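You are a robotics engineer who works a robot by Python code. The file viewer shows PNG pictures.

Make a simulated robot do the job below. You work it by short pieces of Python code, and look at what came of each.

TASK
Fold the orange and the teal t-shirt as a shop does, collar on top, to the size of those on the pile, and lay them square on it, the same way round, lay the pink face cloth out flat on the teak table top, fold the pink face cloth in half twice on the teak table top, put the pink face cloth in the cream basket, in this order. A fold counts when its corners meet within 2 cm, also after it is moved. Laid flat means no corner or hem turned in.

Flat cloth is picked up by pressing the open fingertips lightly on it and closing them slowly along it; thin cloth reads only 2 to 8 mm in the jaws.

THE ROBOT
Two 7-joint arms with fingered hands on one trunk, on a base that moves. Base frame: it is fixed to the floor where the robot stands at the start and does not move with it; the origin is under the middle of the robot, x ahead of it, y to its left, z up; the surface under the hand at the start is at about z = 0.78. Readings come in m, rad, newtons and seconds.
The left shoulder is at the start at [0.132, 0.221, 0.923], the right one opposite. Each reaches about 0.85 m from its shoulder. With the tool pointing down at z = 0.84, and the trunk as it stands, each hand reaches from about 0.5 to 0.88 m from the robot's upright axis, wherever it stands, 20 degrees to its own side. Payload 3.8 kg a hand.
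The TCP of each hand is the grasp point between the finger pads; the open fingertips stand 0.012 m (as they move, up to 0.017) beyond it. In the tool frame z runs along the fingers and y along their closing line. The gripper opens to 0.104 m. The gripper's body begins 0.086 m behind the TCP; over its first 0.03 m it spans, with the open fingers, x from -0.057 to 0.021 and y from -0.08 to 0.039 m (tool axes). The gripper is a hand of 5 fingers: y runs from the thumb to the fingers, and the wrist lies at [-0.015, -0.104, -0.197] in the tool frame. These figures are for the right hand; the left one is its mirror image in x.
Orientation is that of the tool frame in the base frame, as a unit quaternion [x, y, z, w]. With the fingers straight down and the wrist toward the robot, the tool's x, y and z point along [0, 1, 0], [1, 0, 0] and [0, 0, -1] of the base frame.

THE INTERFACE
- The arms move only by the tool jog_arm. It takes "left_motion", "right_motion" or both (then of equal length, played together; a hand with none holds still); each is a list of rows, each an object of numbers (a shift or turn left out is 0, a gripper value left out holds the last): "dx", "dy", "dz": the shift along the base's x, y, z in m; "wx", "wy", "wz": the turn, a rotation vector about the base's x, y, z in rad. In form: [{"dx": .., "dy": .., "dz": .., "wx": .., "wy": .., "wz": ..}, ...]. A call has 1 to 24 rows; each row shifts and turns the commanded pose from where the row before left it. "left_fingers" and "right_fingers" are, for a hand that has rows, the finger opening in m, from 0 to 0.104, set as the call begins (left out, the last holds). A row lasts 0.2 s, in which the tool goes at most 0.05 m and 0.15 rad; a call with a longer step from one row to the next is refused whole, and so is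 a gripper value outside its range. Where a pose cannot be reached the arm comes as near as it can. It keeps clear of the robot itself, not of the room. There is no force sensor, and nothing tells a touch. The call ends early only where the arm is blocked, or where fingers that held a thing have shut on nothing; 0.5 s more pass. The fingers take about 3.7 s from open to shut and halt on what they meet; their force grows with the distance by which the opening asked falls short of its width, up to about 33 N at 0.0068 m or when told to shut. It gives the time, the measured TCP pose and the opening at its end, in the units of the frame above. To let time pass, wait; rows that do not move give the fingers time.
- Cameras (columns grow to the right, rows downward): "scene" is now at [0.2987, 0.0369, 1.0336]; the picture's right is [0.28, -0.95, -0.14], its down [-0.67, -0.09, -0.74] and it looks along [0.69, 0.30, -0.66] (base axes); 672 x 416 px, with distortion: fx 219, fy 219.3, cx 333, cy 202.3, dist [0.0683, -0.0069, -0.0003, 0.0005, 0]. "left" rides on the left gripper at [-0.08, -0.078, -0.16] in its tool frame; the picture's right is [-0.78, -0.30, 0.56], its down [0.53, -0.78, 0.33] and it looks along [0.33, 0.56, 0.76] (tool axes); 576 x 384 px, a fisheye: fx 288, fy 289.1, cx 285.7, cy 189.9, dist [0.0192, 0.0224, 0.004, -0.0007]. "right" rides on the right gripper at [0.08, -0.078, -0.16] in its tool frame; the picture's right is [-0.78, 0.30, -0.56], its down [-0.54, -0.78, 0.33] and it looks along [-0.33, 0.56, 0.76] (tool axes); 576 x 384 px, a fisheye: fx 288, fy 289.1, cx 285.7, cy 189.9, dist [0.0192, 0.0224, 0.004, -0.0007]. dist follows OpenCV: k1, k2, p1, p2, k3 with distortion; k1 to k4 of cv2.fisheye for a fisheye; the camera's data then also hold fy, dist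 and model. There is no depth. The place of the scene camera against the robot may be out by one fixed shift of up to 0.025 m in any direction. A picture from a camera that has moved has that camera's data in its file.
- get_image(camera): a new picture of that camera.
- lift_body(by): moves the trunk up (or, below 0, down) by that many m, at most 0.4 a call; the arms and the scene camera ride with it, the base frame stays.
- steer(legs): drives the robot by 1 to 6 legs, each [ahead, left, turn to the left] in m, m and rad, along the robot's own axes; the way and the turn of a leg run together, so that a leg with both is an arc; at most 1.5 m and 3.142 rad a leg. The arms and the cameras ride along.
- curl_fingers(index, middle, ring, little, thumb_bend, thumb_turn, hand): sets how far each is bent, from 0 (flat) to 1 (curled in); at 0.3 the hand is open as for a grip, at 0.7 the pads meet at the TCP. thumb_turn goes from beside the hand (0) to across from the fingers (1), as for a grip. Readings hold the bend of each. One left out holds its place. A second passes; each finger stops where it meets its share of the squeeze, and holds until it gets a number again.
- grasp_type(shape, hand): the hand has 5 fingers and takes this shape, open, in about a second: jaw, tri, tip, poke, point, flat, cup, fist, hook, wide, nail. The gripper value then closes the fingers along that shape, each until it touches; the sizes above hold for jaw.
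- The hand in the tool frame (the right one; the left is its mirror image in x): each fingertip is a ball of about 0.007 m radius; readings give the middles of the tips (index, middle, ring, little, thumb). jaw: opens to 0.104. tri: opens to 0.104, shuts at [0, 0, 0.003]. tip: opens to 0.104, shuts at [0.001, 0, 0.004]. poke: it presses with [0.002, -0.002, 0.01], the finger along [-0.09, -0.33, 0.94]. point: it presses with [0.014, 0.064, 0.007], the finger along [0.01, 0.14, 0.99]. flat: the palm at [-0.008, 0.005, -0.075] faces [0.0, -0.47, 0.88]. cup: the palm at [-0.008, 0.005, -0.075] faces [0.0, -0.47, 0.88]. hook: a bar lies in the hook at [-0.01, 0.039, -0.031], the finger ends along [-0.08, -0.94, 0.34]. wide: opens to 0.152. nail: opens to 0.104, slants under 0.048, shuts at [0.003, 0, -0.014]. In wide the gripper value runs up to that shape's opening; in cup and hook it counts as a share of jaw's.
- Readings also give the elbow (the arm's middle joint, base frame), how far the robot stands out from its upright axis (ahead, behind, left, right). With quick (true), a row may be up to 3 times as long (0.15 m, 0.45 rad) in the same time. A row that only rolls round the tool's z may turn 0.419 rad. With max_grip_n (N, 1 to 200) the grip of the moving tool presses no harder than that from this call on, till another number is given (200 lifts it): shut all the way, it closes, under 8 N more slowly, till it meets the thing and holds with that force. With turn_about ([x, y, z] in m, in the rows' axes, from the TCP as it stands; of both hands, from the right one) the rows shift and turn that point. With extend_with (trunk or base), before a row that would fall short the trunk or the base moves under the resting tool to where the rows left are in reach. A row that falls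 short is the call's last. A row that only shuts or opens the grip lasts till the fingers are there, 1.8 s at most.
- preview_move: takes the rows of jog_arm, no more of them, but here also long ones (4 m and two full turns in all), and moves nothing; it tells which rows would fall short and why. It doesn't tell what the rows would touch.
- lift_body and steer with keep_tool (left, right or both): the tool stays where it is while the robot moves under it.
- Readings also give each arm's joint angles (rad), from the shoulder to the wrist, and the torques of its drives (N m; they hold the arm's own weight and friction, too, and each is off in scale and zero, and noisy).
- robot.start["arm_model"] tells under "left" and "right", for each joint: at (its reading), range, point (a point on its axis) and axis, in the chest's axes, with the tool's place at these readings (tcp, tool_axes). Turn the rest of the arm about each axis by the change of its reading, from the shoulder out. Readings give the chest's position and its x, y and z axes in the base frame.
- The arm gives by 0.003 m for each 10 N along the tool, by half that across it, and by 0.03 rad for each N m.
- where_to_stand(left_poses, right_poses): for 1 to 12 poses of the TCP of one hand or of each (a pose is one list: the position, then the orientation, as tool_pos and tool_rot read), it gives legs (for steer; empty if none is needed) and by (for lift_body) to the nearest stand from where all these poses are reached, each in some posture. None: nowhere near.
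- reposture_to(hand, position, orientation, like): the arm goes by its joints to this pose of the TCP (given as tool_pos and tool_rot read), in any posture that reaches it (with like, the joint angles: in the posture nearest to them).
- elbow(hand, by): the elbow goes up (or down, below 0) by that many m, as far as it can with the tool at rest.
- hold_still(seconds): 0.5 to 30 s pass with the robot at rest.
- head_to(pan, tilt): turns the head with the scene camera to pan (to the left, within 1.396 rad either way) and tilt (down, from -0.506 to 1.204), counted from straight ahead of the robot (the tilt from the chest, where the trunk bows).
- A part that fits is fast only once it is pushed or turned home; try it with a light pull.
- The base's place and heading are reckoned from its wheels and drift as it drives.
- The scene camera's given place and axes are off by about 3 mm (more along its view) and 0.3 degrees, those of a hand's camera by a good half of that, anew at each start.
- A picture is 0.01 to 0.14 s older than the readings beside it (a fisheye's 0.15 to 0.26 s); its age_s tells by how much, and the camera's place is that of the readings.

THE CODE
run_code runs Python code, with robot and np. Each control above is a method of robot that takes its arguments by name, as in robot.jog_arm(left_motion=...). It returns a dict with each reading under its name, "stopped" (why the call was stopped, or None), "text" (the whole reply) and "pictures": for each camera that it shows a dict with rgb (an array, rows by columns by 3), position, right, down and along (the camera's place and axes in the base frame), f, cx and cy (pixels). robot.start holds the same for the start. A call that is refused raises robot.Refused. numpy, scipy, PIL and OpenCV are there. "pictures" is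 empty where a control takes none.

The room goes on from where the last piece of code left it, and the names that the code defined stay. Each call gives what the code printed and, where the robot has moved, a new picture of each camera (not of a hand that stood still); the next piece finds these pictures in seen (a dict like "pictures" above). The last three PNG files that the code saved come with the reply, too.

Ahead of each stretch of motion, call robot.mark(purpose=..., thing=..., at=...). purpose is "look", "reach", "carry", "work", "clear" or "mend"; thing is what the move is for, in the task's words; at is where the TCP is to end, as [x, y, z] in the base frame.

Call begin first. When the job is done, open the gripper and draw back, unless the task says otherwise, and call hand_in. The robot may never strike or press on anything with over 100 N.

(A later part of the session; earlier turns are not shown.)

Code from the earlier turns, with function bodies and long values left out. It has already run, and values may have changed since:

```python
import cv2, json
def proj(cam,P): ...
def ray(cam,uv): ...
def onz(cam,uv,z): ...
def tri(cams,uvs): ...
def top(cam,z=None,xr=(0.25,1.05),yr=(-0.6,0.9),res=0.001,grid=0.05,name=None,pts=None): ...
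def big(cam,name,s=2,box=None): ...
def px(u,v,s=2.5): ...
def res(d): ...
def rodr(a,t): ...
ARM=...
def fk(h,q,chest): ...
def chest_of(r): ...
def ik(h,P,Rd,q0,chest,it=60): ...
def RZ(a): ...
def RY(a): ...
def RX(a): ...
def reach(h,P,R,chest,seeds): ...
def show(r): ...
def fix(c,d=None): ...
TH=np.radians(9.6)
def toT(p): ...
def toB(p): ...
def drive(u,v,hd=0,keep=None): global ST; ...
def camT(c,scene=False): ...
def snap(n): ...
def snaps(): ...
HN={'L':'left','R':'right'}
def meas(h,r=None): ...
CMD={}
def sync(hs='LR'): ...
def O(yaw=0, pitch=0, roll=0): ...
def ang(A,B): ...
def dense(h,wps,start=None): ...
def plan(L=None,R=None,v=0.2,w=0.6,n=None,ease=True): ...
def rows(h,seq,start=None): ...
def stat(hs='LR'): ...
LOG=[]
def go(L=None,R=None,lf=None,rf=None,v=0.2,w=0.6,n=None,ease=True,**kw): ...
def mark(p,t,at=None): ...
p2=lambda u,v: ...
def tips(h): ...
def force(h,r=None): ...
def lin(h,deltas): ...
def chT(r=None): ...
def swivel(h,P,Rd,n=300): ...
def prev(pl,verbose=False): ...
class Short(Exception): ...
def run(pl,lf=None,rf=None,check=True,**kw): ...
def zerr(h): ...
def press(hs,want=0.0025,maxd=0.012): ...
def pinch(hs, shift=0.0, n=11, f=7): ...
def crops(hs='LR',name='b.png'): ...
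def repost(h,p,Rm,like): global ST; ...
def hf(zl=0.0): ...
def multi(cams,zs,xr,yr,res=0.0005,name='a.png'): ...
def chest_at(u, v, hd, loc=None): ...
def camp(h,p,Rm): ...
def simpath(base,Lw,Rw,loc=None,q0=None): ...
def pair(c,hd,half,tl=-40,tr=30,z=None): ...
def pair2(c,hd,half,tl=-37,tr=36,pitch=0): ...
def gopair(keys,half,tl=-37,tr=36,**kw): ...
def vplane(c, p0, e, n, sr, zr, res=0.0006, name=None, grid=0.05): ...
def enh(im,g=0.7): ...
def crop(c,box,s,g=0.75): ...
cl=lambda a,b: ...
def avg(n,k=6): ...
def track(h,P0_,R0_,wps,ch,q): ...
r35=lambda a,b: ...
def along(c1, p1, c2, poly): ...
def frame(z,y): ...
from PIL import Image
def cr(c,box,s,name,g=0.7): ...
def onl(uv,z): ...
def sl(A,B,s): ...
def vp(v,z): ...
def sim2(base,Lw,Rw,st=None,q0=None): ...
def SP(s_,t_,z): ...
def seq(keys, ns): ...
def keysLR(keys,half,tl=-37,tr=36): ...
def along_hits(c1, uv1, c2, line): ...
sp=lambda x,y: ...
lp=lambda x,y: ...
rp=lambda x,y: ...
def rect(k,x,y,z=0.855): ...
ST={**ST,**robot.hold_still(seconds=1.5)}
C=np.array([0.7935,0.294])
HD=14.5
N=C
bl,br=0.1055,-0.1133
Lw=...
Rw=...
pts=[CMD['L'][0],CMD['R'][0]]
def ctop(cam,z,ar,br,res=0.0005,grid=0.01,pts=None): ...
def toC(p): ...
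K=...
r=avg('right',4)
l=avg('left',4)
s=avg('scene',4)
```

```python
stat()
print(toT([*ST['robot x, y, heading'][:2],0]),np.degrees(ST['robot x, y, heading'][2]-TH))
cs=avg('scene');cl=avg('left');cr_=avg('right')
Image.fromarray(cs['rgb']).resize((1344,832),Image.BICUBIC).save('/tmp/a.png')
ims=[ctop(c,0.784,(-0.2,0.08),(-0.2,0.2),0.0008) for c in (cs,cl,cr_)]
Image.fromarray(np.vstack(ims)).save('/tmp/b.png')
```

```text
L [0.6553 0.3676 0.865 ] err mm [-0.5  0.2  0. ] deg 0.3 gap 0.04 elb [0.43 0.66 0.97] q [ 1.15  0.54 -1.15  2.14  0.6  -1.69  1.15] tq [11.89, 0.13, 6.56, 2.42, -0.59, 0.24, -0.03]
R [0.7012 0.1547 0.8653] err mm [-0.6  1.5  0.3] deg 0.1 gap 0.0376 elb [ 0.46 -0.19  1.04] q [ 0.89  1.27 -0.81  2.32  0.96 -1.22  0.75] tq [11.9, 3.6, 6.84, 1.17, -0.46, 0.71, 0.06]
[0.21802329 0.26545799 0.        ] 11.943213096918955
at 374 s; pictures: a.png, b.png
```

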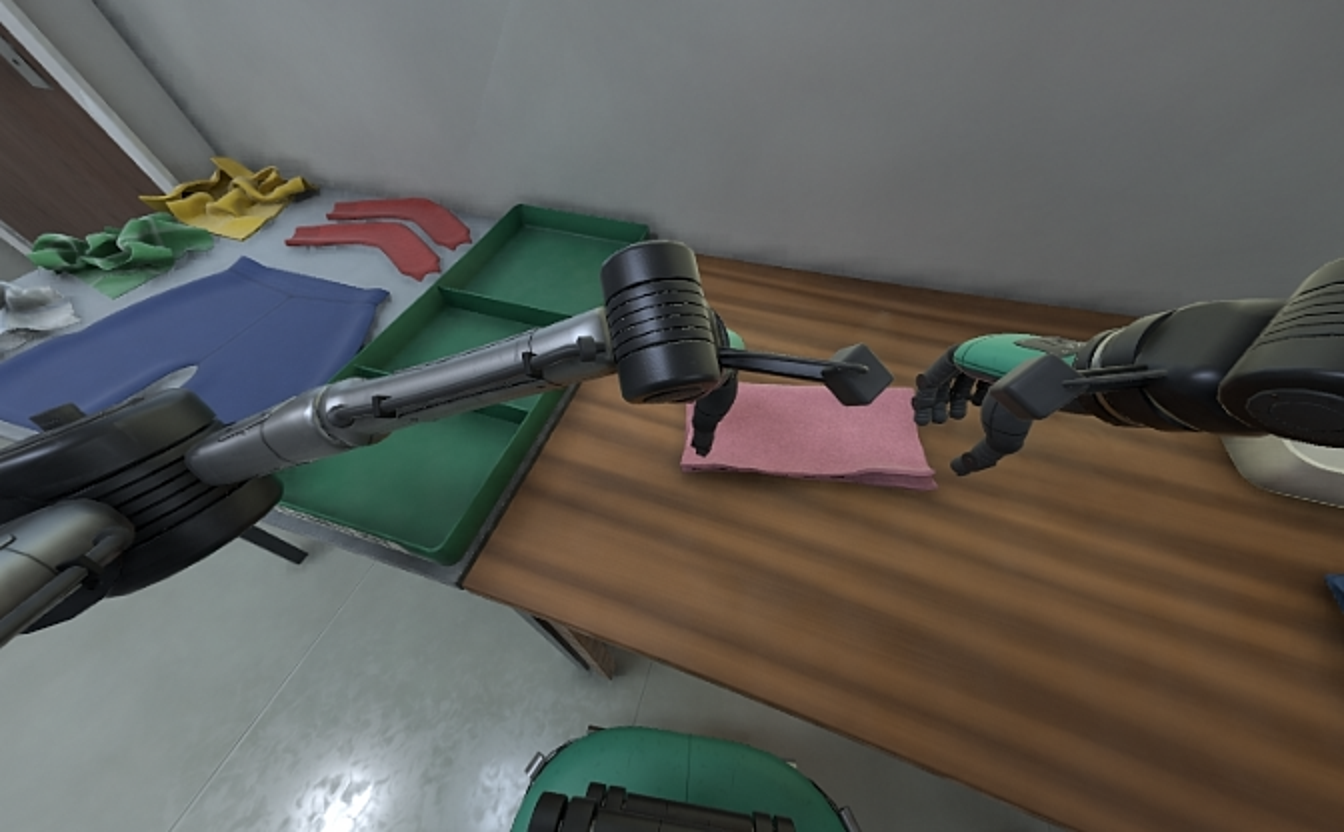

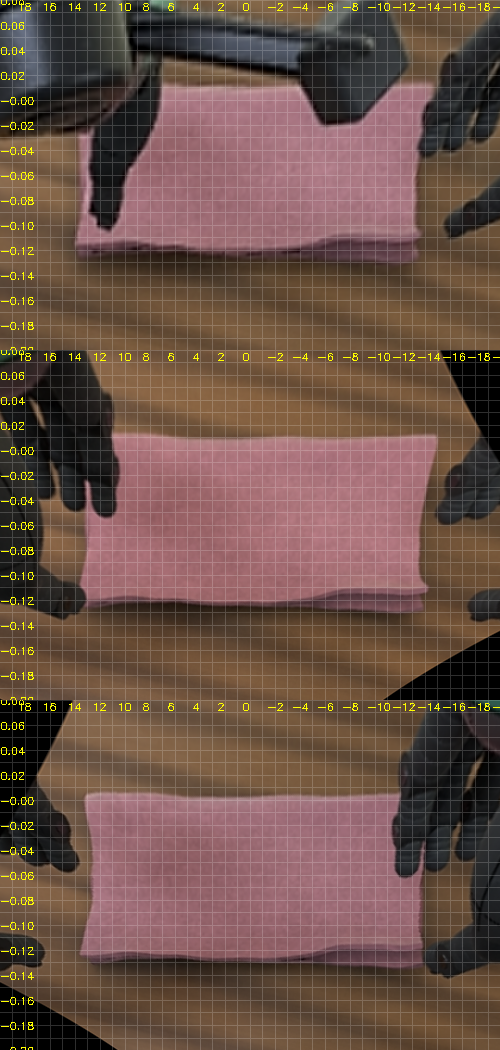

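```python
cs=avg('scene',10);cl=avg('left',10);cr_=avg('right',10)
def crop(c,P,w=40,s=6,g=0.8):
    uv=proj(c,P);x0,y0=int(uv[0])-w,int(uv[1])-w
    a=np.zeros((2*w,2*w,3),np.uint8);H,W=c['rgb'].shape[:2]
    pad=np.pad(c['rgb'],((100,100),(100,100),(0,0)));a=pad[y0+100:y0+100+2*w,x0+100:x0+100+2*w]
    a=((a/255.)**g*255).astype(np.uint8)
    im=np.ascontiguousarray(cv2.resize(a,None,fx=s,fy=s,interpolation=cv2.INTER_CUBIC))
    for k in range((x0//10+1)*10,x0+2*w,10):
        X=int((k-x0+0.5)*s);cv2.line(im,(X,0),(X,8),(255,255,0),1);cv2.putText(im,str(k),(X-12,20),0,0.35,(255,255,0),1)
    for k in range((y0//10+1)*10,y0+2*w,10):
        Y=int((k-y0+0.5)*s);cv2.line(im,(0,Y),(8,Y),(255,255,0),1);cv2.putText(im,str(k),(10,Y+4),0,0.35,(255,255,0),1)
    return im
r1=np.hstack([crop(c,SP(-0.125,-0.135,0.786),30,8) for c in (cs,cl,cr_)])
r2=np.hstack([crop(c,SP(-0.125,0.13,0.786),30,8) for c in (cs,cl,cr_)])
Image.fromarray(np.vstack([r1,r2])).save('/tmp/a.png')
Image.fromarray(np.hstack([cl['rgb'],cr_['rgb']])).resize((1728,576),Image.BICUBIC).save('/tmp/b.png')
for c in (cs,cl,cr_): print(toC(c['position']),c['position'][2])
print(len(LOG))
for r in LOG[-16:]:
    try:
        p,Rm=meas('L',r);t=np.array(r['left_fingertips'])
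        print(round(r['time'],1) if 'time' in r else '',toC(p),round(p[2],4),r['left_finger_gap'],t[[0,1,2,4]].tolist())
    except Exception as e: print('ERR',e,list(r.keys()));break
```

```text
[-0.3727  0.1274] 1.2195
[-0.2002  0.041 ] 1.0289
[-0.2079 -0.0476] 1.0291
120
 [0.0628 0.1969] 0.845 0.0284 [[-0.0051, 0.0207, 0.0035], [0.0108, 0.0213, 0.0049], [0.028, 0.0204, 0.0003], [-0.0004, -0.0219, 0.0031]]
 [0.0642 0.2033] 0.7916 0.0263 [[-0.0064, 0.0188, 0.0039], [0.0107, 0.0185, 0.0033], [0.0284, 0.0198, 0.001], [-0.0001, -0.0197, 0.0032]]
 [0.065  0.2025] 0.792 0.0 [[-0.007, 0.0009, 0.0044], [0.0106, -0.0001, 0.0046], [0.0275, -0.0004, 0.0], [0.0005, -0.0042, 0.0045]]
 [0.0651 0.2027] 0.8271 0.0349 [[-0.0058, 0.0257, 0.0039], [0.0106, 0.0253, 0.0031], [0.0278, 0.0256, -0.0005], [0.0003, -0.0263, 0.0026]]
 [0.0642 0.206 ] 0.7926 0.0356 [[-0.0058, 0.0257, 0.0039], [0.0106, 0.0253, 0.0031], [0.0267, 0.0264, -0.0003], [0.0006, -0.0251, 0.002]]
 [0.0688 0.2036] 0.7914 0.0 [[-0.0062, -0.0007, 0.0026], [0.0116, 0.0022, 0.0031], [0.027, 0.0007, 0.0003], [0.0024, -0.0078, 0.0022]]
 [0.0642 0.2058] 0.8225 0.0 [[-0.0062, -0.0007, 0.0026], [0.0116, 0.0022, 0.0031], [0.027, 0.0007, 0.0003], [0.0027, -0.0075, 0.0022]]
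 [0.0428 0.1604] 0.8507 0.0448 [[-0.0065, 0.0299, 0.0035], [0.0115, 0.0295, 0.0043], [0.027, 0.0308, 0.0003], [0.0007, -0.0307, 0.0031]]
 [0.0429 0.1608] 0.8504 0.0448 [[-0.0065, 0.0299, 0.0035], [0.0115, 0.0295, 0.0043], [0.027, 0.0308, 0.0003], [0.0007, -0.0307, 0.0031]]
 [0.043  0.1609] 0.8501 0.0448 [[-0.0065, 0.0299, 0.0035], [0.0115, 0.0295, 0.0043], [0.027, 0.0308, 0.0003], [0.0007, -0.0307, 0.0031]]
 [0.1147 0.111 ] 0.8351 0.0403 [[-0.0061, 0.0273, 0.0046], [0.0105, 0.0269, 0.0037], [0.0272, 0.0272, 0.0001], [0.0003, -0.028, 0.0025]]
 [0.1148 0.1044] 0.7906 0.0407 [[-0.0061, 0.0273, 0.0046], [0.0105, 0.0269, 0.0037], [0.0272, 0.0272, 0.0001], [0.0003, -0.028, 0.0025]]
 [0.1033 0.1055] 0.7917 0.0 [[-0.0063, 0.0022, 0.0044], [0.0108, 0.0028, 0.0038], [0.0265, 0.0002, 0.0002], [-0.0006, -0.0124, 0.0032]]
 [0.1029 0.1065] 0.7951 0.0 [[-0.0066, 0.0032, 0.0038], [0.0108, 0.0028, 0.0038], [0.0265, 0.0002, 0.0002], [-0.0006, -0.0124, 0.0032]]
 [-0.066   0.1061] 0.8124 0.0 [[-0.0066, 0.0032, 0.0038], [0.0108, 0.0028, 0.0038], [0.0265, 0.0002, 0.0002], [-0.001, -0.0117, 0.0029]]
 [-0.1154  0.1058] 0.865 0.04 [[-0.0064, 0.0276, 0.0042], [0.0108, 0.0264, 0.0037], [0.0272, 0.0281, 0.0007], [0.0001, -0.0286, 0.0034]]
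at 374 s; pictures: a.png, b.png
```

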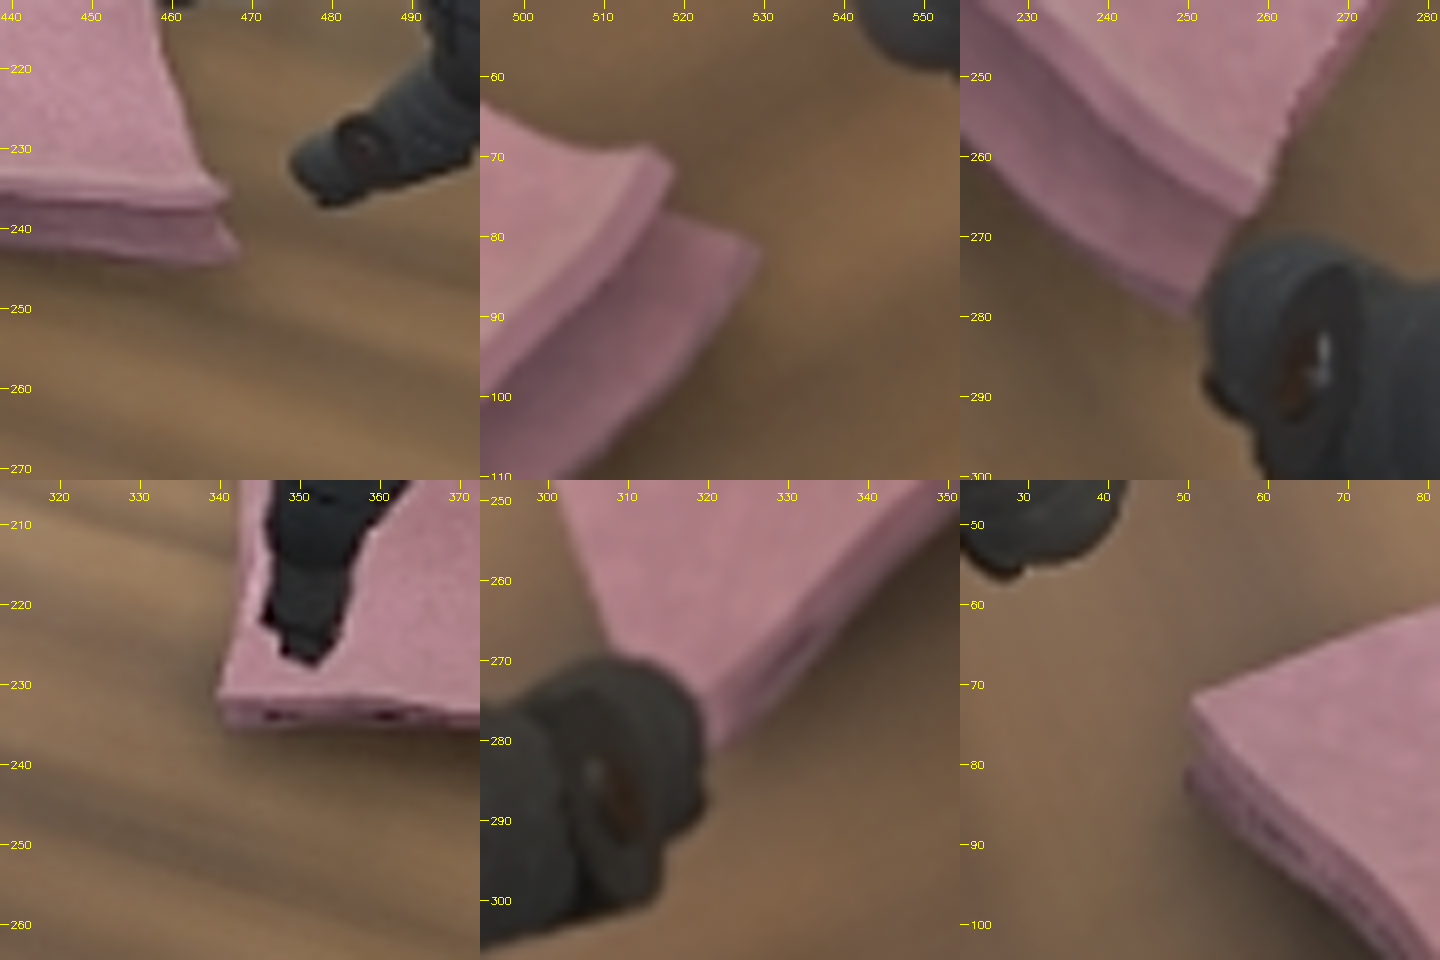

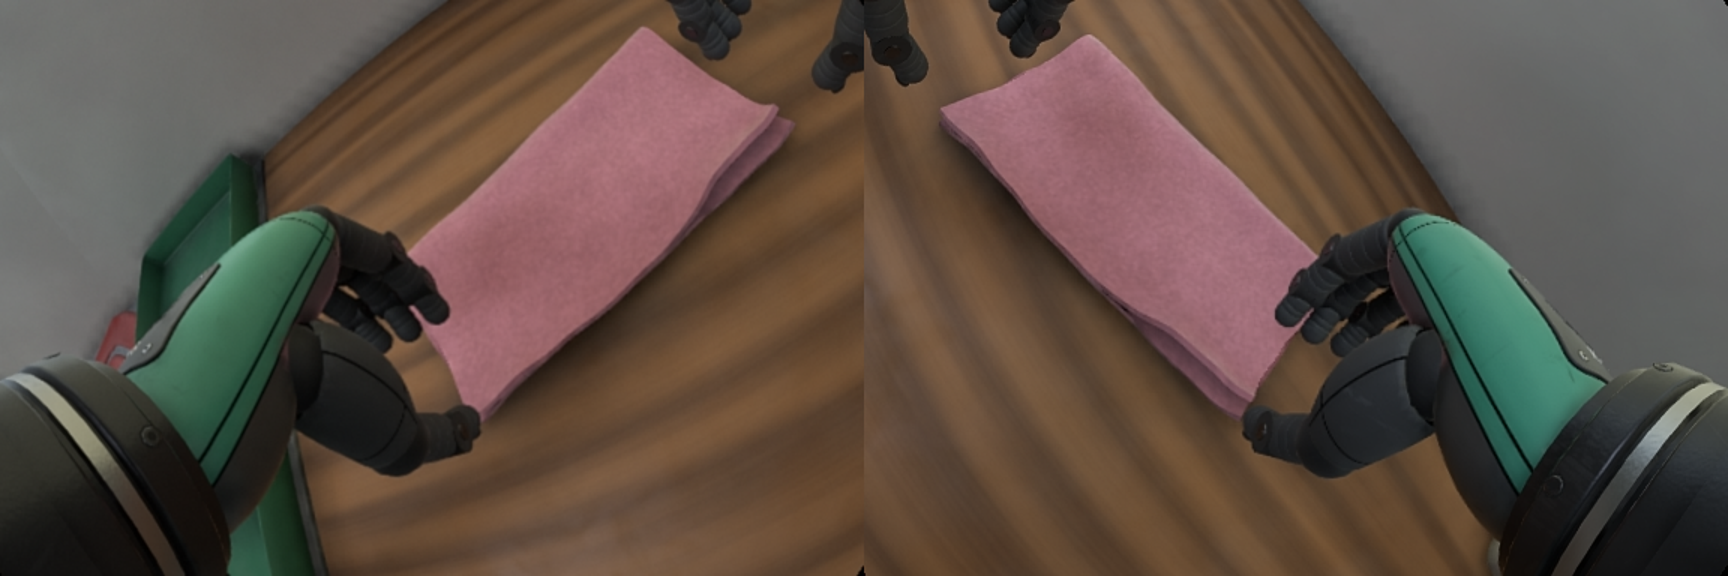

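```python
def T3(cams,uvs,name=''):
    p,e=tri(cams,uvs);print(name,toC(p),round(p[2],4),e);return p
def onz(c,uv,z):
    d=ray(c,uv)[0];return c['position']+d*(z-c['position'][2])/d[2]
T3([cl,cr_],[(516.0,69),(258.3,263.5)],'RT top surf')
T3([cl,cr_],[(518.7,72),(258,267.3)],'RT under')
T3([cl,cr_],[(529.7,82),(250.3,280)],'RB under')
T3([cs,cl,cr_],[(467,235.5),(518.7,72),(258,267.3)],'RT under 3')
T3([cs,cl,cr_],[(468.3,243),(529.7,82),(250.3,280)],'RB under 3')
T3([cl,cr_],[(320.3,275),(50.3,71.8)],'LT top')
T3([cl,cr_],[(321,280.5),(49.5,82)],'LB under')
T3([cs,cr_],[(339.7,231),(50.3,71.8)],'LT top')
r1=np.hstack([crop(c,SP(0,-0.135,0.80),40,6) for c in (cs,cl,cr_)])
r2=np.hstack([crop(c,SP(0,0.13,0.80),40,6) for c in (cs,cl,cr_)])
Image.fromarray(np.vstack([r1,r2])).save('/tmp/a.png')
ims=[np.hstack([ctop(c,z,(-0.16,0.04),(-0.17,0.17),0.0007) for c in (cs,cl,cr_)]) for z in (0.788,0.797,0.806)]
Image.fromarray(np.vstack(ims)).save('/tmp/b.png')
```

```text
RT top surf [-0.1169 -0.1316] 0.7974 [0.0025, 0.0025]
RT under [-0.1175 -0.1361] 0.7898 [0.002, 0.002]
RB under [-0.1291 -0.1399] 0.7809 [0.0021, 0.0021]
RT under 3 [-0.1196 -0.1297] 0.7994 [0.0037, 0.0008, 0.0045]
RB under 3 [-0.1304 -0.1339] 0.789 [0.0037, 0.0011, 0.0042]
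LT top [-0.1279  0.1234] 0.8019 [0.0017, 0.0017]
LB under [-0.1234  0.1374] 0.7699 [0.0027, 0.0027]
LT top [-0.1194  0.1388] 0.7849 [0.0045, 0.0045]
at 374 s; pictures: a.png, b.png
```

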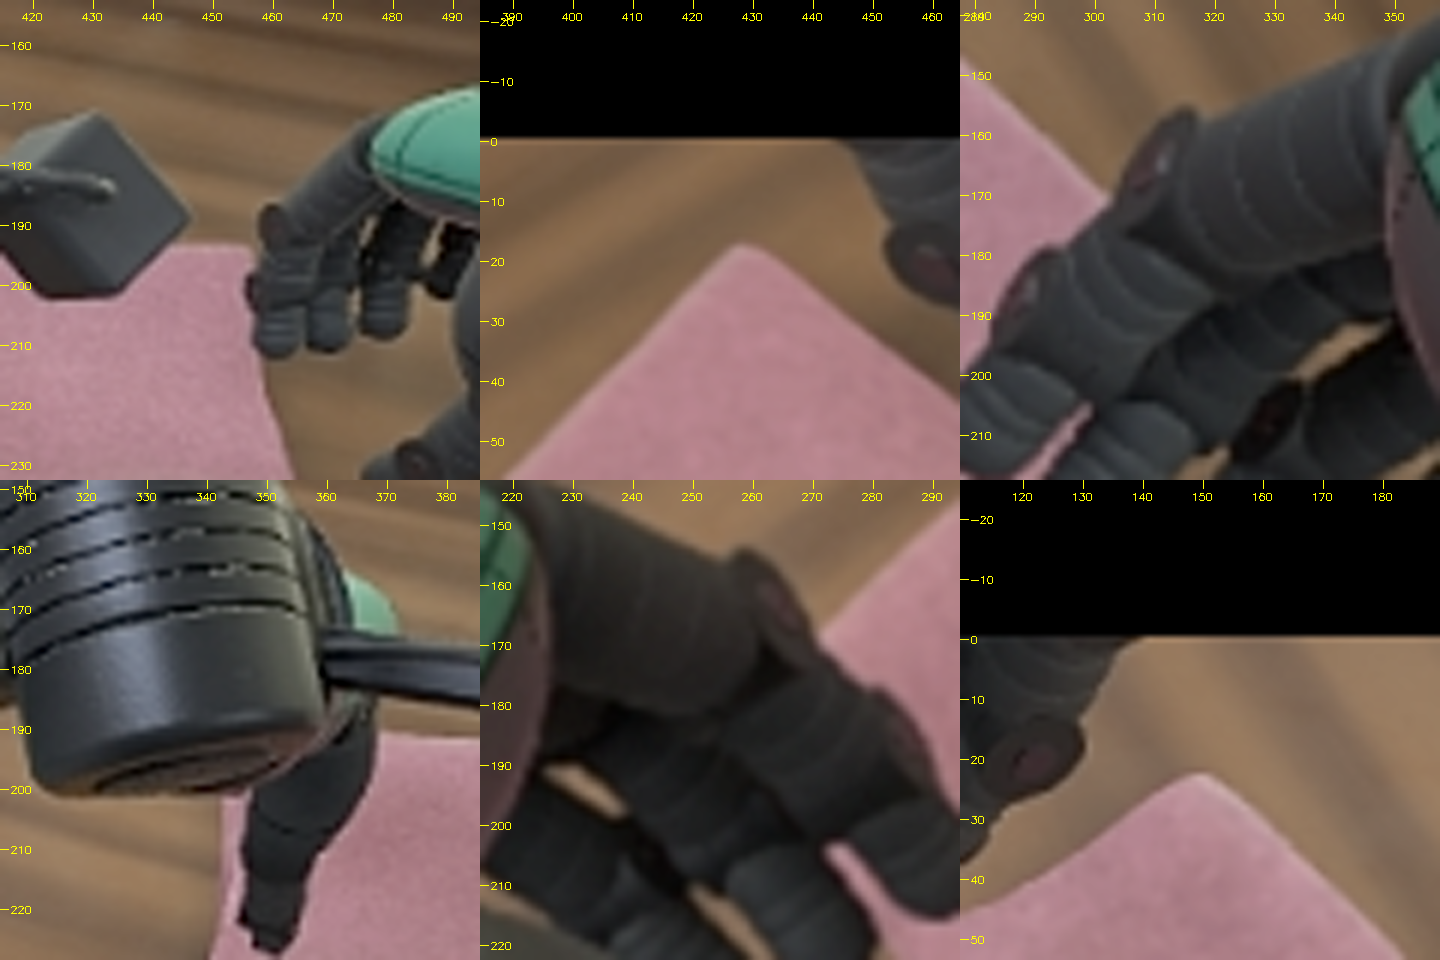

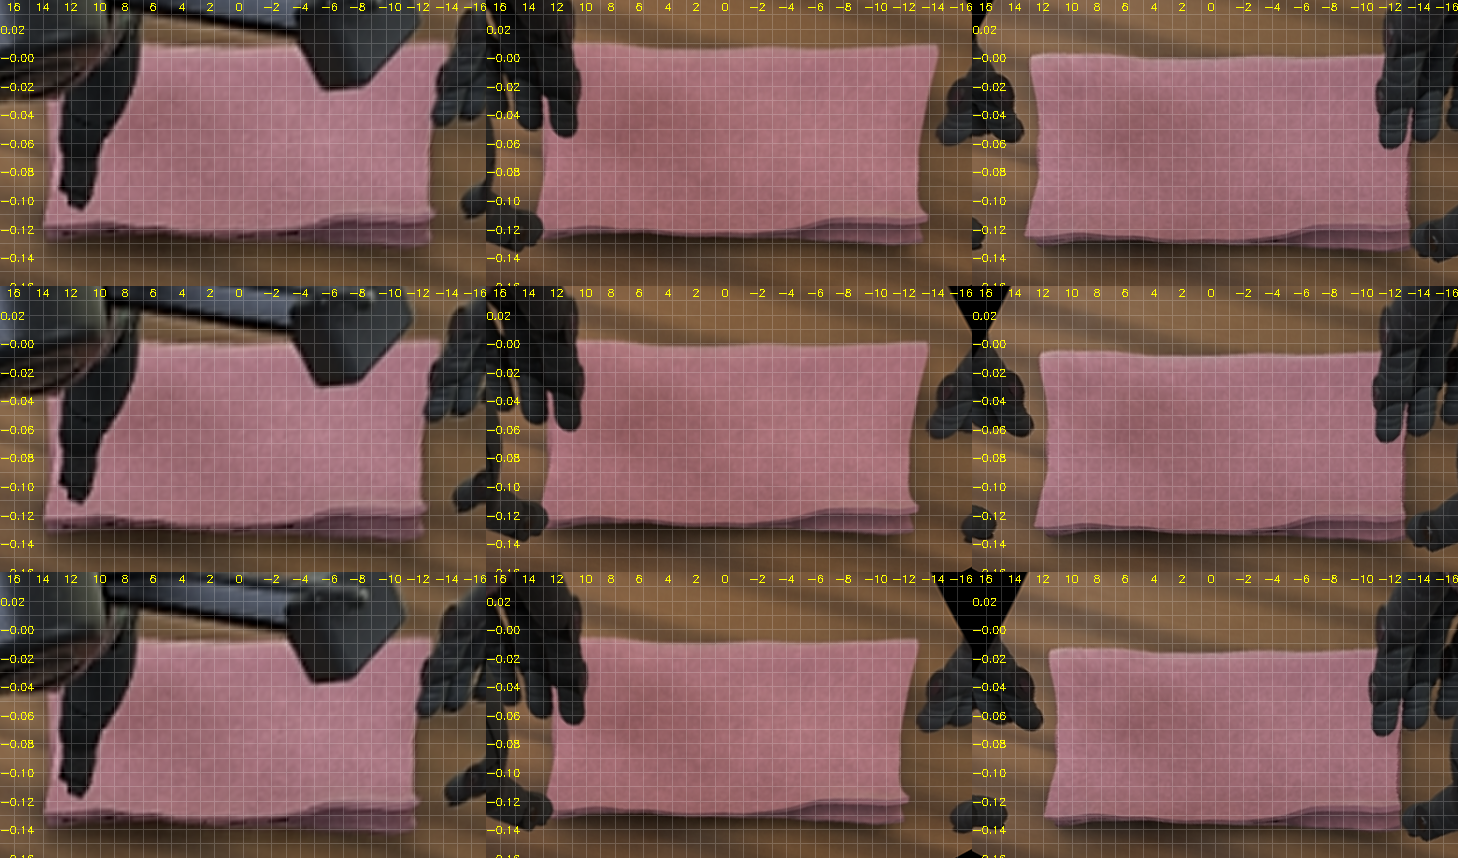

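```python
YF=HD-90
b0=(0.218,0.2655,11.94)
Lw=[(SP(-0.09,0.05,0.87),O(-45,-4)),(SP(-0.08,-0.113,0.82),O(YF,-6)),(SP(-0.08,-0.113,0.79),O(YF,-6)),(SP(-0.08,-0.10,0.79),O(YF,-14)),(SP(-0.08,0.0,0.88),O(YF,-5)),(SP(-0.08,0.08,0.815),O(YF,0)),(SP(-0.08,0.125,0.83),O(YF,0)),(SP(-0.07,0.01,0.80),O(YF,-10))]
r=sim2(b0,Lw,None)
print(ARM['left']['rg'])
for b in [(0.24,0.08,-30),(0.24,0.05,-20),(0.24,0.0,-15),(0.24,-0.03,-5),(0.22,0.05,-25)]:
    print(b)
    sim2(b,[((0.87,-0.08,0.93),O(-85,0)),((0.89,-0.2,0.88),O(-90,-5)),((0.89,-0.29,0.80),O(-90,-10))],None,q0=r)
cp,cR=chest_of(ST);print(cp,cR.round(3))
print(robot.start['right_joint angles'],robot.start['right_tool_pos'],robot.start['right_elbow'])
```

```text
L 0 e0.000 m0.66(j4) elb [0.45 0.65 0.99] wr [0.64 0.39 1.07] q [ 1.26  0.47 -1.14  1.85  1.05 -1.3   0.23]
L 1 e0.000 m0.27(j2) elb [0.51 0.48 1.01] wr [0.74 0.25 1.03] q [ 1.35 -0.14 -1.24  1.04  1.27 -1.19 -0.48]
L 2 e0.000 m0.26(j2) elb [0.5  0.48 1.  ] wr [0.74 0.25 1.  ] q [ 1.31 -0.15 -1.26  1.    1.26 -1.14 -0.52]
L 3 e0.000 m0.20(j2) elb [0.51 0.46 1.01] wr [0.74 0.23 1.01] q [ 1.36 -0.2  -1.3   0.92  1.24 -1.24 -0.49]
L 4 e0.000 m0.65(j2) elb [0.49 0.59 1.01] wr [0.71 0.36 1.09] q [ 1.35  0.25 -1.13  1.5   1.36 -1.34 -0.42]
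L 5 e0.000 m0.81(j6) elb [0.43 0.66 0.97] wr [0.68 0.46 1.01] q [ 1.15  0.52 -1.09  1.66  1.41 -1.2  -0.6 ]
L 6 e0.000 m0.77(j6) elb [0.41 0.69 0.98] wr [0.67 0.5  1.03] q [ 1.13  0.64 -1.03  1.73  1.48 -1.23 -0.65]
L 7 e0.000 m0.62(j2) elb [0.48 0.58 0.99] wr [0.72 0.36 1.01] q [ 1.27  0.21 -1.22  1.38  1.28 -1.28 -0.5 ]
[[-1.15192  2.96706]
 [-0.40143  2.56563]
 [-2.56563  2.56563]
 [ 0.03491  2.51327]
 [-2.86234  2.86234]
 [-2.00713  2.00713]
 [-3.00197  3.00197]]
(0.24, 0.08, -30)
L 0 e0.000 m0.70(j6) elb [0.69 0.28 1.04] wr [0.88 0.03 1.13] q [ 1.35  0.71 -0.89  1.37  1.46 -1.31 -0.46]
L 1 e0.000 m0.51(j4) elb [0.66 0.11 1.07] wr [ 0.9  -0.11  1.09] q [ 1.56  0.15 -1.    0.54  1.39 -1.26 -0.78]
L 2 e0.054 m0.26(j4) elb [0.63 0.06 1.06] wr [ 0.86 -0.18  1.01] q [ 1.6  -0.06 -1.57  0.3   1.84 -0.97 -0.79]
(0.24, 0.05, -20)
L 0 e0.000 m0.67(j6) elb [0.66 0.26 1.04] wr [0.88 0.03 1.13] q [ 1.42  0.49 -0.94  1.2   1.46 -1.33 -0.57]
L 1 e0.012 m0.28(j4) elb [0.63 0.09 1.09] wr [ 0.89 -0.11  1.09] q [ 1.63 -0.09 -1.04  0.31  1.45 -1.23 -0.93]
L 2 e0.071 m0.20(j2) elb [0.6  0.06 1.06] wr [ 0.84 -0.17  1.02] q [ 1.59 -0.2  -1.57  0.29  1.82 -0.95 -0.83]
(0.24, 0.0, -15)
L 0 e0.000 m0.64(j6) elb [0.64 0.24 1.04] wr [0.88 0.03 1.13] q [ 1.43  0.47 -0.94  1.19  1.49 -1.36 -0.65]
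L 1 e0.007 m0.29(j4) elb [0.62 0.07 1.09] wr [ 0.9  -0.11  1.09] q [ 1.62 -0.11 -1.04  0.32  1.47 -1.27 -0.99]
L 2 e0.061 m0.18(j2) elb [0.6  0.04 1.06] wr [ 0.84 -0.18  1.02] q [ 1.59 -0.22 -1.57  0.31  1.84 -0.99 -0.89]
(0.24, -0.03, -5)
L 0 e0.000 m0.62(j6) elb [0.61 0.2  1.05] wr [0.88 0.03 1.13] q [ 1.5   0.23 -0.97  0.96  1.51 -1.39 -0.8 ]
L 1 e0.027 m0.16(j2) elb [0.59 0.06 1.1 ] wr [ 0.87 -0.1   1.08] q [ 1.71 -0.24 -1.57  0.27  2.03 -1.18 -1.07]
L 2 e0.078 m0.03(j2) elb [0.57 0.03 1.07] wr [ 0.83 -0.17  1.02] q [ 1.58 -0.37 -1.57  0.27  1.83 -0.98 -0.95]
(0.22, 0.05, -25)
L 0 e0.000 m0.67(j6) elb [0.65 0.25 1.04] wr [0.88 0.03 1.13] q [ 1.41  0.6  -0.91  1.21  1.48 -1.34 -0.59]
L 1 e0.010 m0.31(j4) elb [0.63 0.09 1.09] wr [ 0.89 -0.11  1.09] q [ 1.62  0.03 -1.02  0.35  1.45 -1.24 -0.93]
L 2 e0.067 m0.28(j4) elb [0.6  0.05 1.07] wr [ 0.84 -0.17  1.02] q [ 1.6  -0.09 -1.57  0.32  1.84 -0.96 -0.84]
[0.1918 0.3064 1.1176] [[ 0.915 -0.366  0.17 ]
 [ 0.36   0.931  0.067]
 [-0.183  0.     0.983]]
[2.738, 0.281, -1.365, 1.283, -1.573, 1.808, -2.128] [0.5601, -0.0054, 1.0988] [0.3448, -0.2739, 1.117]
at 374 s; pictures: none, as the robot has not moved
```

```python
print([k for k in ST.keys()])
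for k in ST:
    if 'stand' in k or 'reach' in k or 'out' in k or 'chest' in k: print(k,ST[k],robot.start.get(k))
ch=chest_at(0,0,0)
for h in 'LR':
    print(h,fk(HN[h],np.array(ST[HN[h]+'_joint angles']),ch)[2][1].round(3))
for b in [(0.24,0.05,-30),(0.24,0.0,-25),(0.24,0.0,-35),(0.24,-0.04,-20)]:
    print(b)
    sim2(b,[((0.87,-0.08,0.93),O(-85,10)),((0.885,-0.2,0.88),O(-85,15)),((0.885,-0.285,0.80),O(-85,20))],None,q0=r)
print('right')
for b in [(0.24,0.05,-5),(0.24,0.0,0),(0.24,-0.04,0),(0.24,0.05,5)]:
    print(b)
    sim2(b,None,[((0.80,-0.05,0.95),O(10,0)),((0.85,-0.24,0.92),O(0,0)),((0.935,-0.245,0.80),O(0,0))])
```

```text
['stopped', 'text', 't', 'left_tool_pos', 'left_tool_rot', 'left_finger_gap', 'left_shape', 'left_bend', 'left_fingertips', 'left_joint angles', 'left_joint torques', 'left_elbow', 'right_tool_pos', 'right_tool_rot', 'right_finger_gap', 'right_shape', 'right_bend', 'right_fingertips', 'right_joint angles', 'right_joint torques', 'right_elbow', 'trunk travel left (down, up)', 'robot x, y, heading', 'stands out', 'chest position', 'chest axes', 'head pan, tilt', 'pictures', "left joints allow a turn about the tool's z of", "right joints allow a turn about the tool's z of"]
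stands out [0.52, 0.38, 0.41, 0.57] [0.63, 0.32, 0.58, 0.34]
chest position [0.1918, 0.3064, 1.1176] [0.0964, 0.0002, 0.94]
chest axes [[0.9151, 0.3595, -0.1826], [-0.3657, 0.9307, 0.0001], [0.17, 0.0667, 0.9832]] [[0.9004, -0.0001, -0.4351], [0.0, 1.0, -0.0001], [0.4351, 0.0001, 0.9004]]
left joints allow a turn about the tool's z of [4.014, -1.745] None
right joints allow a turn about the tool's z of [2.094, -3.665] None
L [ 0.565 -0.001  0.825]
R [-0.759  0.001 -0.651]
(0.24, 0.05, -30)
L 0 e0.000 m0.85(j6) elb [0.67 0.3  1.02] wr [0.87 0.06 1.11] q [ 1.19  0.87 -0.77  1.51  1.6  -1.16 -0.55]
L 1 e0.000 m0.93(j2) elb [0.68 0.2  1.  ] wr [ 0.89 -0.05  1.04] q [ 1.24  0.53 -0.86  1.16  1.5  -0.99 -0.65]
L 2 e0.000 m0.60(j2) elb [0.65 0.11 0.99] wr [ 0.89 -0.12  0.95] q [ 1.25  0.19 -0.83  0.67  1.57 -0.81 -1.  ]
(0.24, 0.0, -25)
L 0 e0.000 m0.81(j6) elb [0.65 0.28 1.02] wr [0.87 0.06 1.11] q [ 1.2   0.85 -0.77  1.49  1.64 -1.2  -0.64]
L 1 e0.000 m0.92(j2) elb [0.66 0.19 1.  ] wr [ 0.89 -0.05  1.04] q [ 1.24  0.52 -0.86  1.18  1.54 -1.03 -0.71]
L 2 e0.000 m0.61(j2) elb [0.64 0.1  0.98] wr [ 0.89 -0.12  0.95] q [ 1.22  0.21 -0.85  0.76  1.59 -0.85 -1.01]
(0.24, 0.0, -35)
L 0 e0.000 m0.86(j4) elb [0.66 0.3  1.05] wr [0.87 0.06 1.11] q [ 1.03  1.2  -0.69  1.65  1.79 -1.08 -0.62]
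L 1 e0.000 m1.05(j6) elb [0.68 0.21 1.  ] wr [ 0.89 -0.05  1.04] q [ 1.11  0.84 -0.8   1.41  1.6  -0.96 -0.62]
L 2 e0.000 m0.95(j2) elb [0.67 0.13 0.96] wr [ 0.89 -0.12  0.95] q [ 1.08  0.55 -0.83  1.09  1.6  -0.78 -0.84]
(0.24, -0.04, -20)
L 0 e0.000 m0.76(j6) elb [0.63 0.26 1.02] wr [0.87 0.06 1.11] q [ 1.22  0.79 -0.78  1.43  1.66 -1.25 -0.71]
L 1 e0.000 m0.88(j2) elb [0.64 0.17 1.  ] wr [ 0.89 -0.05  1.04] q [ 1.25  0.48 -0.86  1.15  1.57 -1.07 -0.78]
L 2 e0.000 m0.58(j2) elb [0.63 0.09 0.98] wr [ 0.89 -0.12  0.95] q [ 1.22  0.18 -0.85  0.75  1.61 -0.89 -1.06]
right
(0.24, 0.05, -5)
R 0 e0.000 m0.45(j6) elb [ 0.52 -0.32  1.01] wr [ 0.7  -0.08  1.15] q [ 1.32  0.52 -0.95  1.81  0.8  -1.55  0.73]
R 1 e0.000 m0.66(j6) elb [ 0.46 -0.39  1.02] wr [ 0.75 -0.26  1.12] q [ 1.22  0.81 -0.83  1.62  0.89 -1.35  0.51]
R 2 e0.000 m0.93(j2) elb [ 0.51 -0.32  0.99] wr [ 0.83 -0.26  1.  ] q [ 1.23  0.52 -0.92  1.05  0.81 -1.01  0.31]
(0.24, 0.0, 0)
R 0 e0.000 m0.40(j6) elb [ 0.55 -0.34  1.01] wr [ 0.7  -0.08  1.15] q [ 1.32  0.51 -0.96  1.84  0.75 -1.61  0.84]
R 1 e0.000 m0.61(j6) elb [ 0.49 -0.43  1.02] wr [ 0.75 -0.26  1.12] q [ 1.19  0.86 -0.82  1.74  0.86 -1.4   0.65]
R 2 e0.000 m0.94(j6) elb [ 0.52 -0.37  0.99] wr [ 0.83 -0.26  1.  ] q [ 1.17  0.62 -0.92  1.22  0.75 -1.07  0.48]
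(0.24, -0.04, 0)
R 0 e0.000 m0.37(j6) elb [ 0.56 -0.35  1.01] wr [ 0.7  -0.08  1.15] q [ 1.34  0.4  -1.    1.78  0.71 -1.63  0.88]
R 1 e0.000 m0.56(j6) elb [ 0.5  -0.45  1.01] wr [ 0.75 -0.26  1.12] q [ 1.21  0.78 -0.85  1.75  0.8  -1.44  0.72]
R 2 e0.000 m0.91(j6) elb [ 0.53 -0.39  0.98] wr [ 0.83 -0.26  1.  ] q [ 1.18  0.55 -0.95  1.23  0.69 -1.1   0.56]
(0.24, 0.05, 5)
R 0 e0.000 m0.43(j6) elb [ 0.54 -0.34  1.02] wr [ 0.7  -0.08  1.15] q [ 1.23  0.79 -0.86  1.98  0.85 -1.57  0.81]
R 1 e0.000 m0.71(j6) elb [ 0.47 -0.41  1.04] wr [ 0.75 -0.26  1.12] q [ 1.07  1.13 -0.72  1.79  0.99 -1.29  0.6 ]
R 2 e0.000 m0.98(j6) elb [ 0.51 -0.35  0.99] wr [ 0.83 -0.26  1.  ] q [ 1.08  0.84 -0.83  1.29  0.85 -1.03  0.43]
at 374 s; pictures: none, as the robot has not moved
```

```python
Rr=O(HD+5,-2)
mark('work','pink face cloth',SP(-0.146,-0.096,0.83))
keys={'R':[(SP(-0.124,-0.105,0.835),O(HD+7,-2)),(SP(-0.131,-0.096,0.815),Rr),(SP(-0.135,-0.096,0.806),Rr),(SP(-0.143,-0.096,0.7945),Rr),(SP(-0.143,-0.096,0.7945),Rr),(SP(-0.145,-0.096,0.806),Rr),(SP(-0.150,-0.115,0.845),O(HD+10,-2))]}
ns=[3,2,1,3,2,2,3]
pl=seq(keys,ns)
pl['L']=plan(L=[(SP(-0.095,0.075,0.865),O(-50,-5))],n=sum(ns))['L']
print(len(pl['L']),len(pl['R']),min(np.linalg.norm(camp('L',*a)-camp('R',*b)) for a,b in zip(pl['L'],pl['R'])))
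run(pl)
stat()
cs=avg('scene',8);cl=avg('left',8);cr_=avg('right',8)
Image.fromarray(np.hstack([crop(c,SP(-0.125,-0.12,0.786),40,6) for c in (cs,cl,cr_)])).save('/tmp/a.png')
Image.fromarray(np.hstack([ctop(c,0.788,(-0.16,0.04),(-0.17,0.17),0.0007) for c in (cs,cl,cr_)])).save('/tmp/b.png')
```

```text
16 16 0.08723105154139127
R [0.6771 0.146  0.8451] err mm [0.1 0.9 0.1] deg 0.2 gap 0.0396 elb [ 0.44 -0.2   1.06] q [ 0.82  1.37 -0.85  2.41  0.87 -1.13  0.86] tq [11.18, 3.78, 6.81, 0.89, -0.49, 0.57, 0.0]
L [0.6832 0.3434 0.8648] err mm [ 0.5  0.5 -0.2] deg 0.3 gap 0.04 elb [0.44 0.67 0.99] q [ 1.24  0.55 -1.12  1.88  1.13 -1.29  0.11] tq [12.82, 0.27, 7.18, 2.76, -0.18, 0.66, 0.05]
L [0.6832 0.3434 0.8648] err mm [ 0.5  0.5 -0.2] deg 0.3 gap 0.04 elb [0.44 0.67 0.99] q [ 1.24  0.55 -1.12  1.88  1.13 -1.29  0.11] tq [12.82, 0.27, 7.18, 2.76, -0.18, 0.66, 0.05]
R [0.6771 0.146  0.8451] err mm [0.1 0.9 0.1] deg 0.2 gap 0.0396 elb [ 0.44 -0.2   1.06] q [ 0.82  1.37 -0.85  2.41  0.87 -1.13  0.86] tq [11.18, 3.78, 6.81, 0.89, -0.49, 0.57, 0.0]
at 378 s; pictures: scene, right, left, a.png, b.png
```

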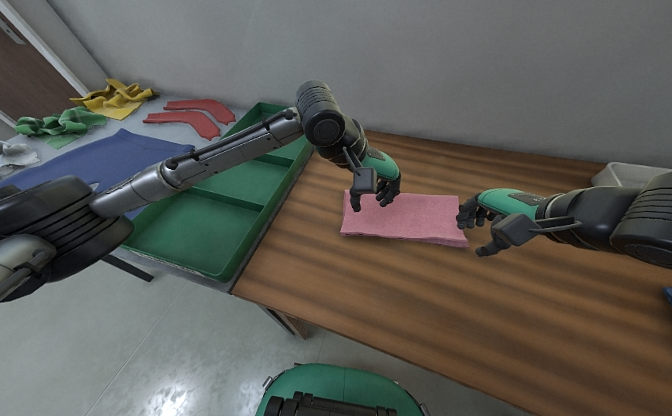

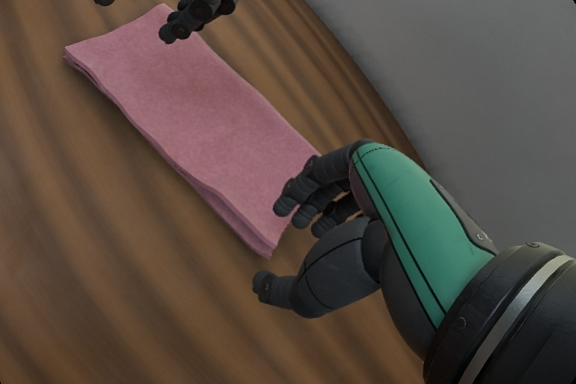

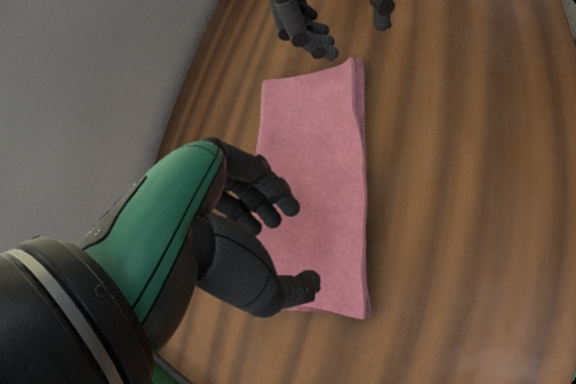

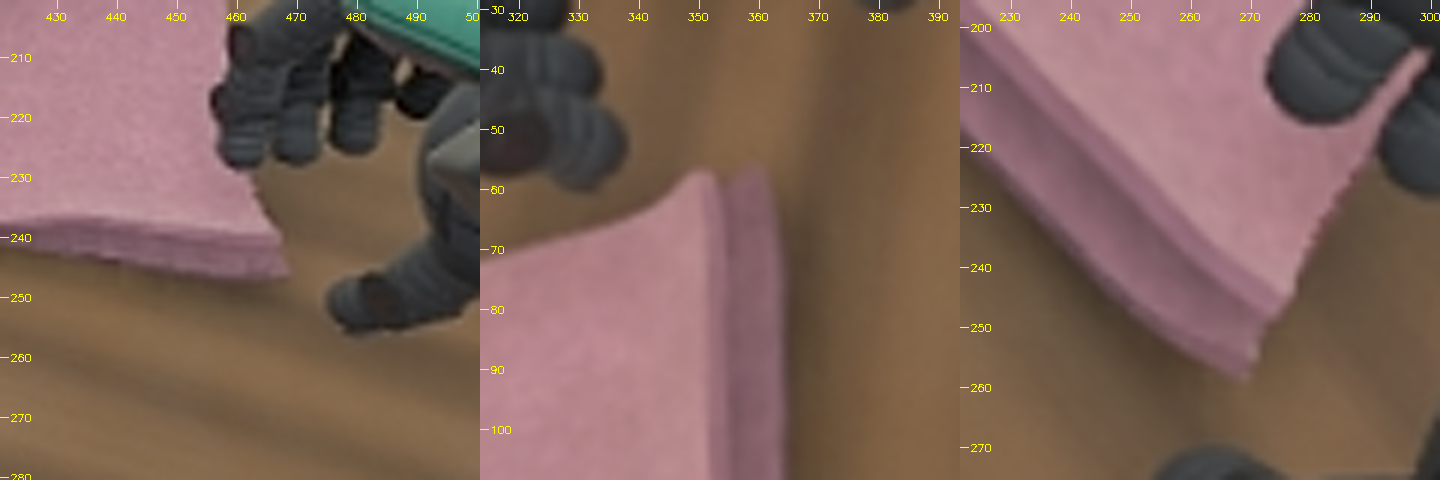

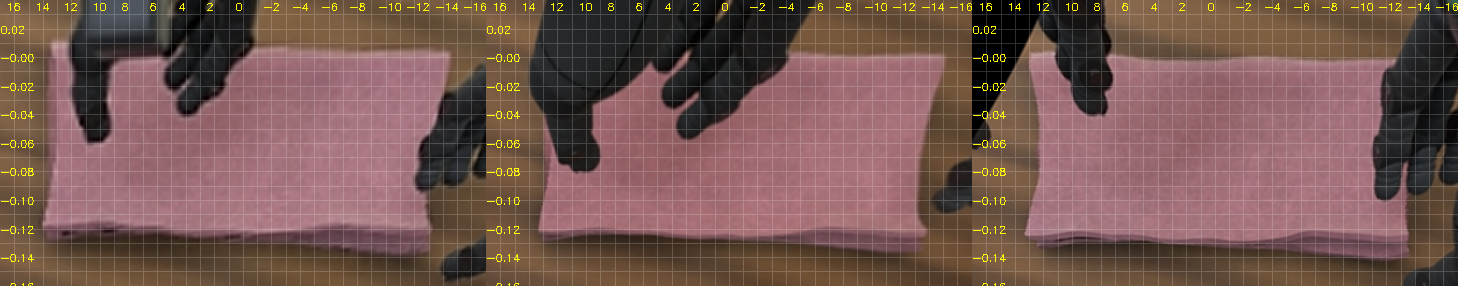

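```python
T3([cl,cr_],[(354,58.5),(275,248)],'RT under')
T3([cl,cr_],[(361,57),(269.5,259)],'RB under')
YF=HD-91.5
AG=-0.080
mark('reach','pink face cloth',SP(AG,-0.1135,0.79))
pl=plan(L=[(SP(-0.085,-0.06,0.85),O(-70,-5)),(SP(AG,-0.1135,0.815),O(YF,-5))],n=9)
pl['R']=plan(R=[(SP(-0.17,-0.29,0.86),O(48,0))],n=7)['R']
pl['R']+= [pl['R'][-1]]*(len(pl['L'])-len(pl['R']))
print(len(pl['L']),len(pl['R']),min(np.linalg.norm(a[0]-b[0]) for a,b in zip(pl['L'],pl['R'])),min(np.linalg.norm(a[0]+[0,0,0.08]-camp('R',*b)) for a,b in zip(pl['L'],pl['R'])))
run(pl,lf=0.045)
stat()
cs=avg('scene',6);cl=avg('left',6);cr_=avg('right',6)
tp=tips('L');print([ (toC(t).tolist(),round(t[2],4)) for t in tp])
Image.fromarray(np.hstack([ctop(c,0.786,(-0.16,0.04),(-0.18,-0.02),0.0004,pts=tp) for c in (cs,cl,cr_)])).save('/tmp/b.png')
```

```text
RT under [-0.1263 -0.1359] 0.7862 [0.0003, 0.0003]
RB under [-0.1344 -0.1397] 0.7804 [0.0009, 0.0009]
9 9 0.2008981932847885 0.20623614322648898
L [0.7443 0.164  0.8149] err mm [-0.2 -0.1 -0.1] deg 0.3 gap 0.0446 elb [0.51 0.49 1.02] q [ 1.4  -0.12 -1.33  1.03  1.39 -1.13 -0.52] tq [14.07, -2.59, 6.35, 3.01, 0.19, 0.62, 0.04]
R [ 0.7022 -0.0281  0.8601] err mm [0.7 1.2 0.1] deg 0.4 gap 0.0396 elb [ 0.35 -0.22  1.17] q [ 0.88  1.88 -1.01  2.07  2.05 -0.63 -0.64] tq [6.8, 6.14, 6.92, -0.5, 0.22, 0.98, 0.08]
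L [0.7443 0.164  0.8149] err mm [-0.2 -0.1 -0.1] deg 0.3 gap 0.0446 elb [0.51 0.49 1.02] q [ 1.4  -0.12 -1.33  1.03  1.39 -1.13 -0.52] tq [14.07, -2.59, 6.35, 3.01, 0.19, 0.62, 0.04]
R [ 0.7022 -0.0281  0.8601] err mm [0.7 1.2 0.1] deg 0.4 gap 0.0396 elb [ 0.35 -0.22  1.17] q [ 0.88  1.88 -1.01  2.07  2.05 -0.63 -0.64] tq [6.8, 6.14, 6.92, -0.5, 0.22, 0.98, 0.08]
[([-0.0871, -0.1431], np.float64(0.8084)), ([-0.0706, -0.1444], np.float64(0.8082)), ([-0.0539, -0.1449], np.float64(0.8125)), ([-0.0383, -0.1478], np.float64(0.8241)), ([-0.0788, -0.0837], np.float64(0.8146))]
at 380 s; pictures: scene, right, left, b.png
```

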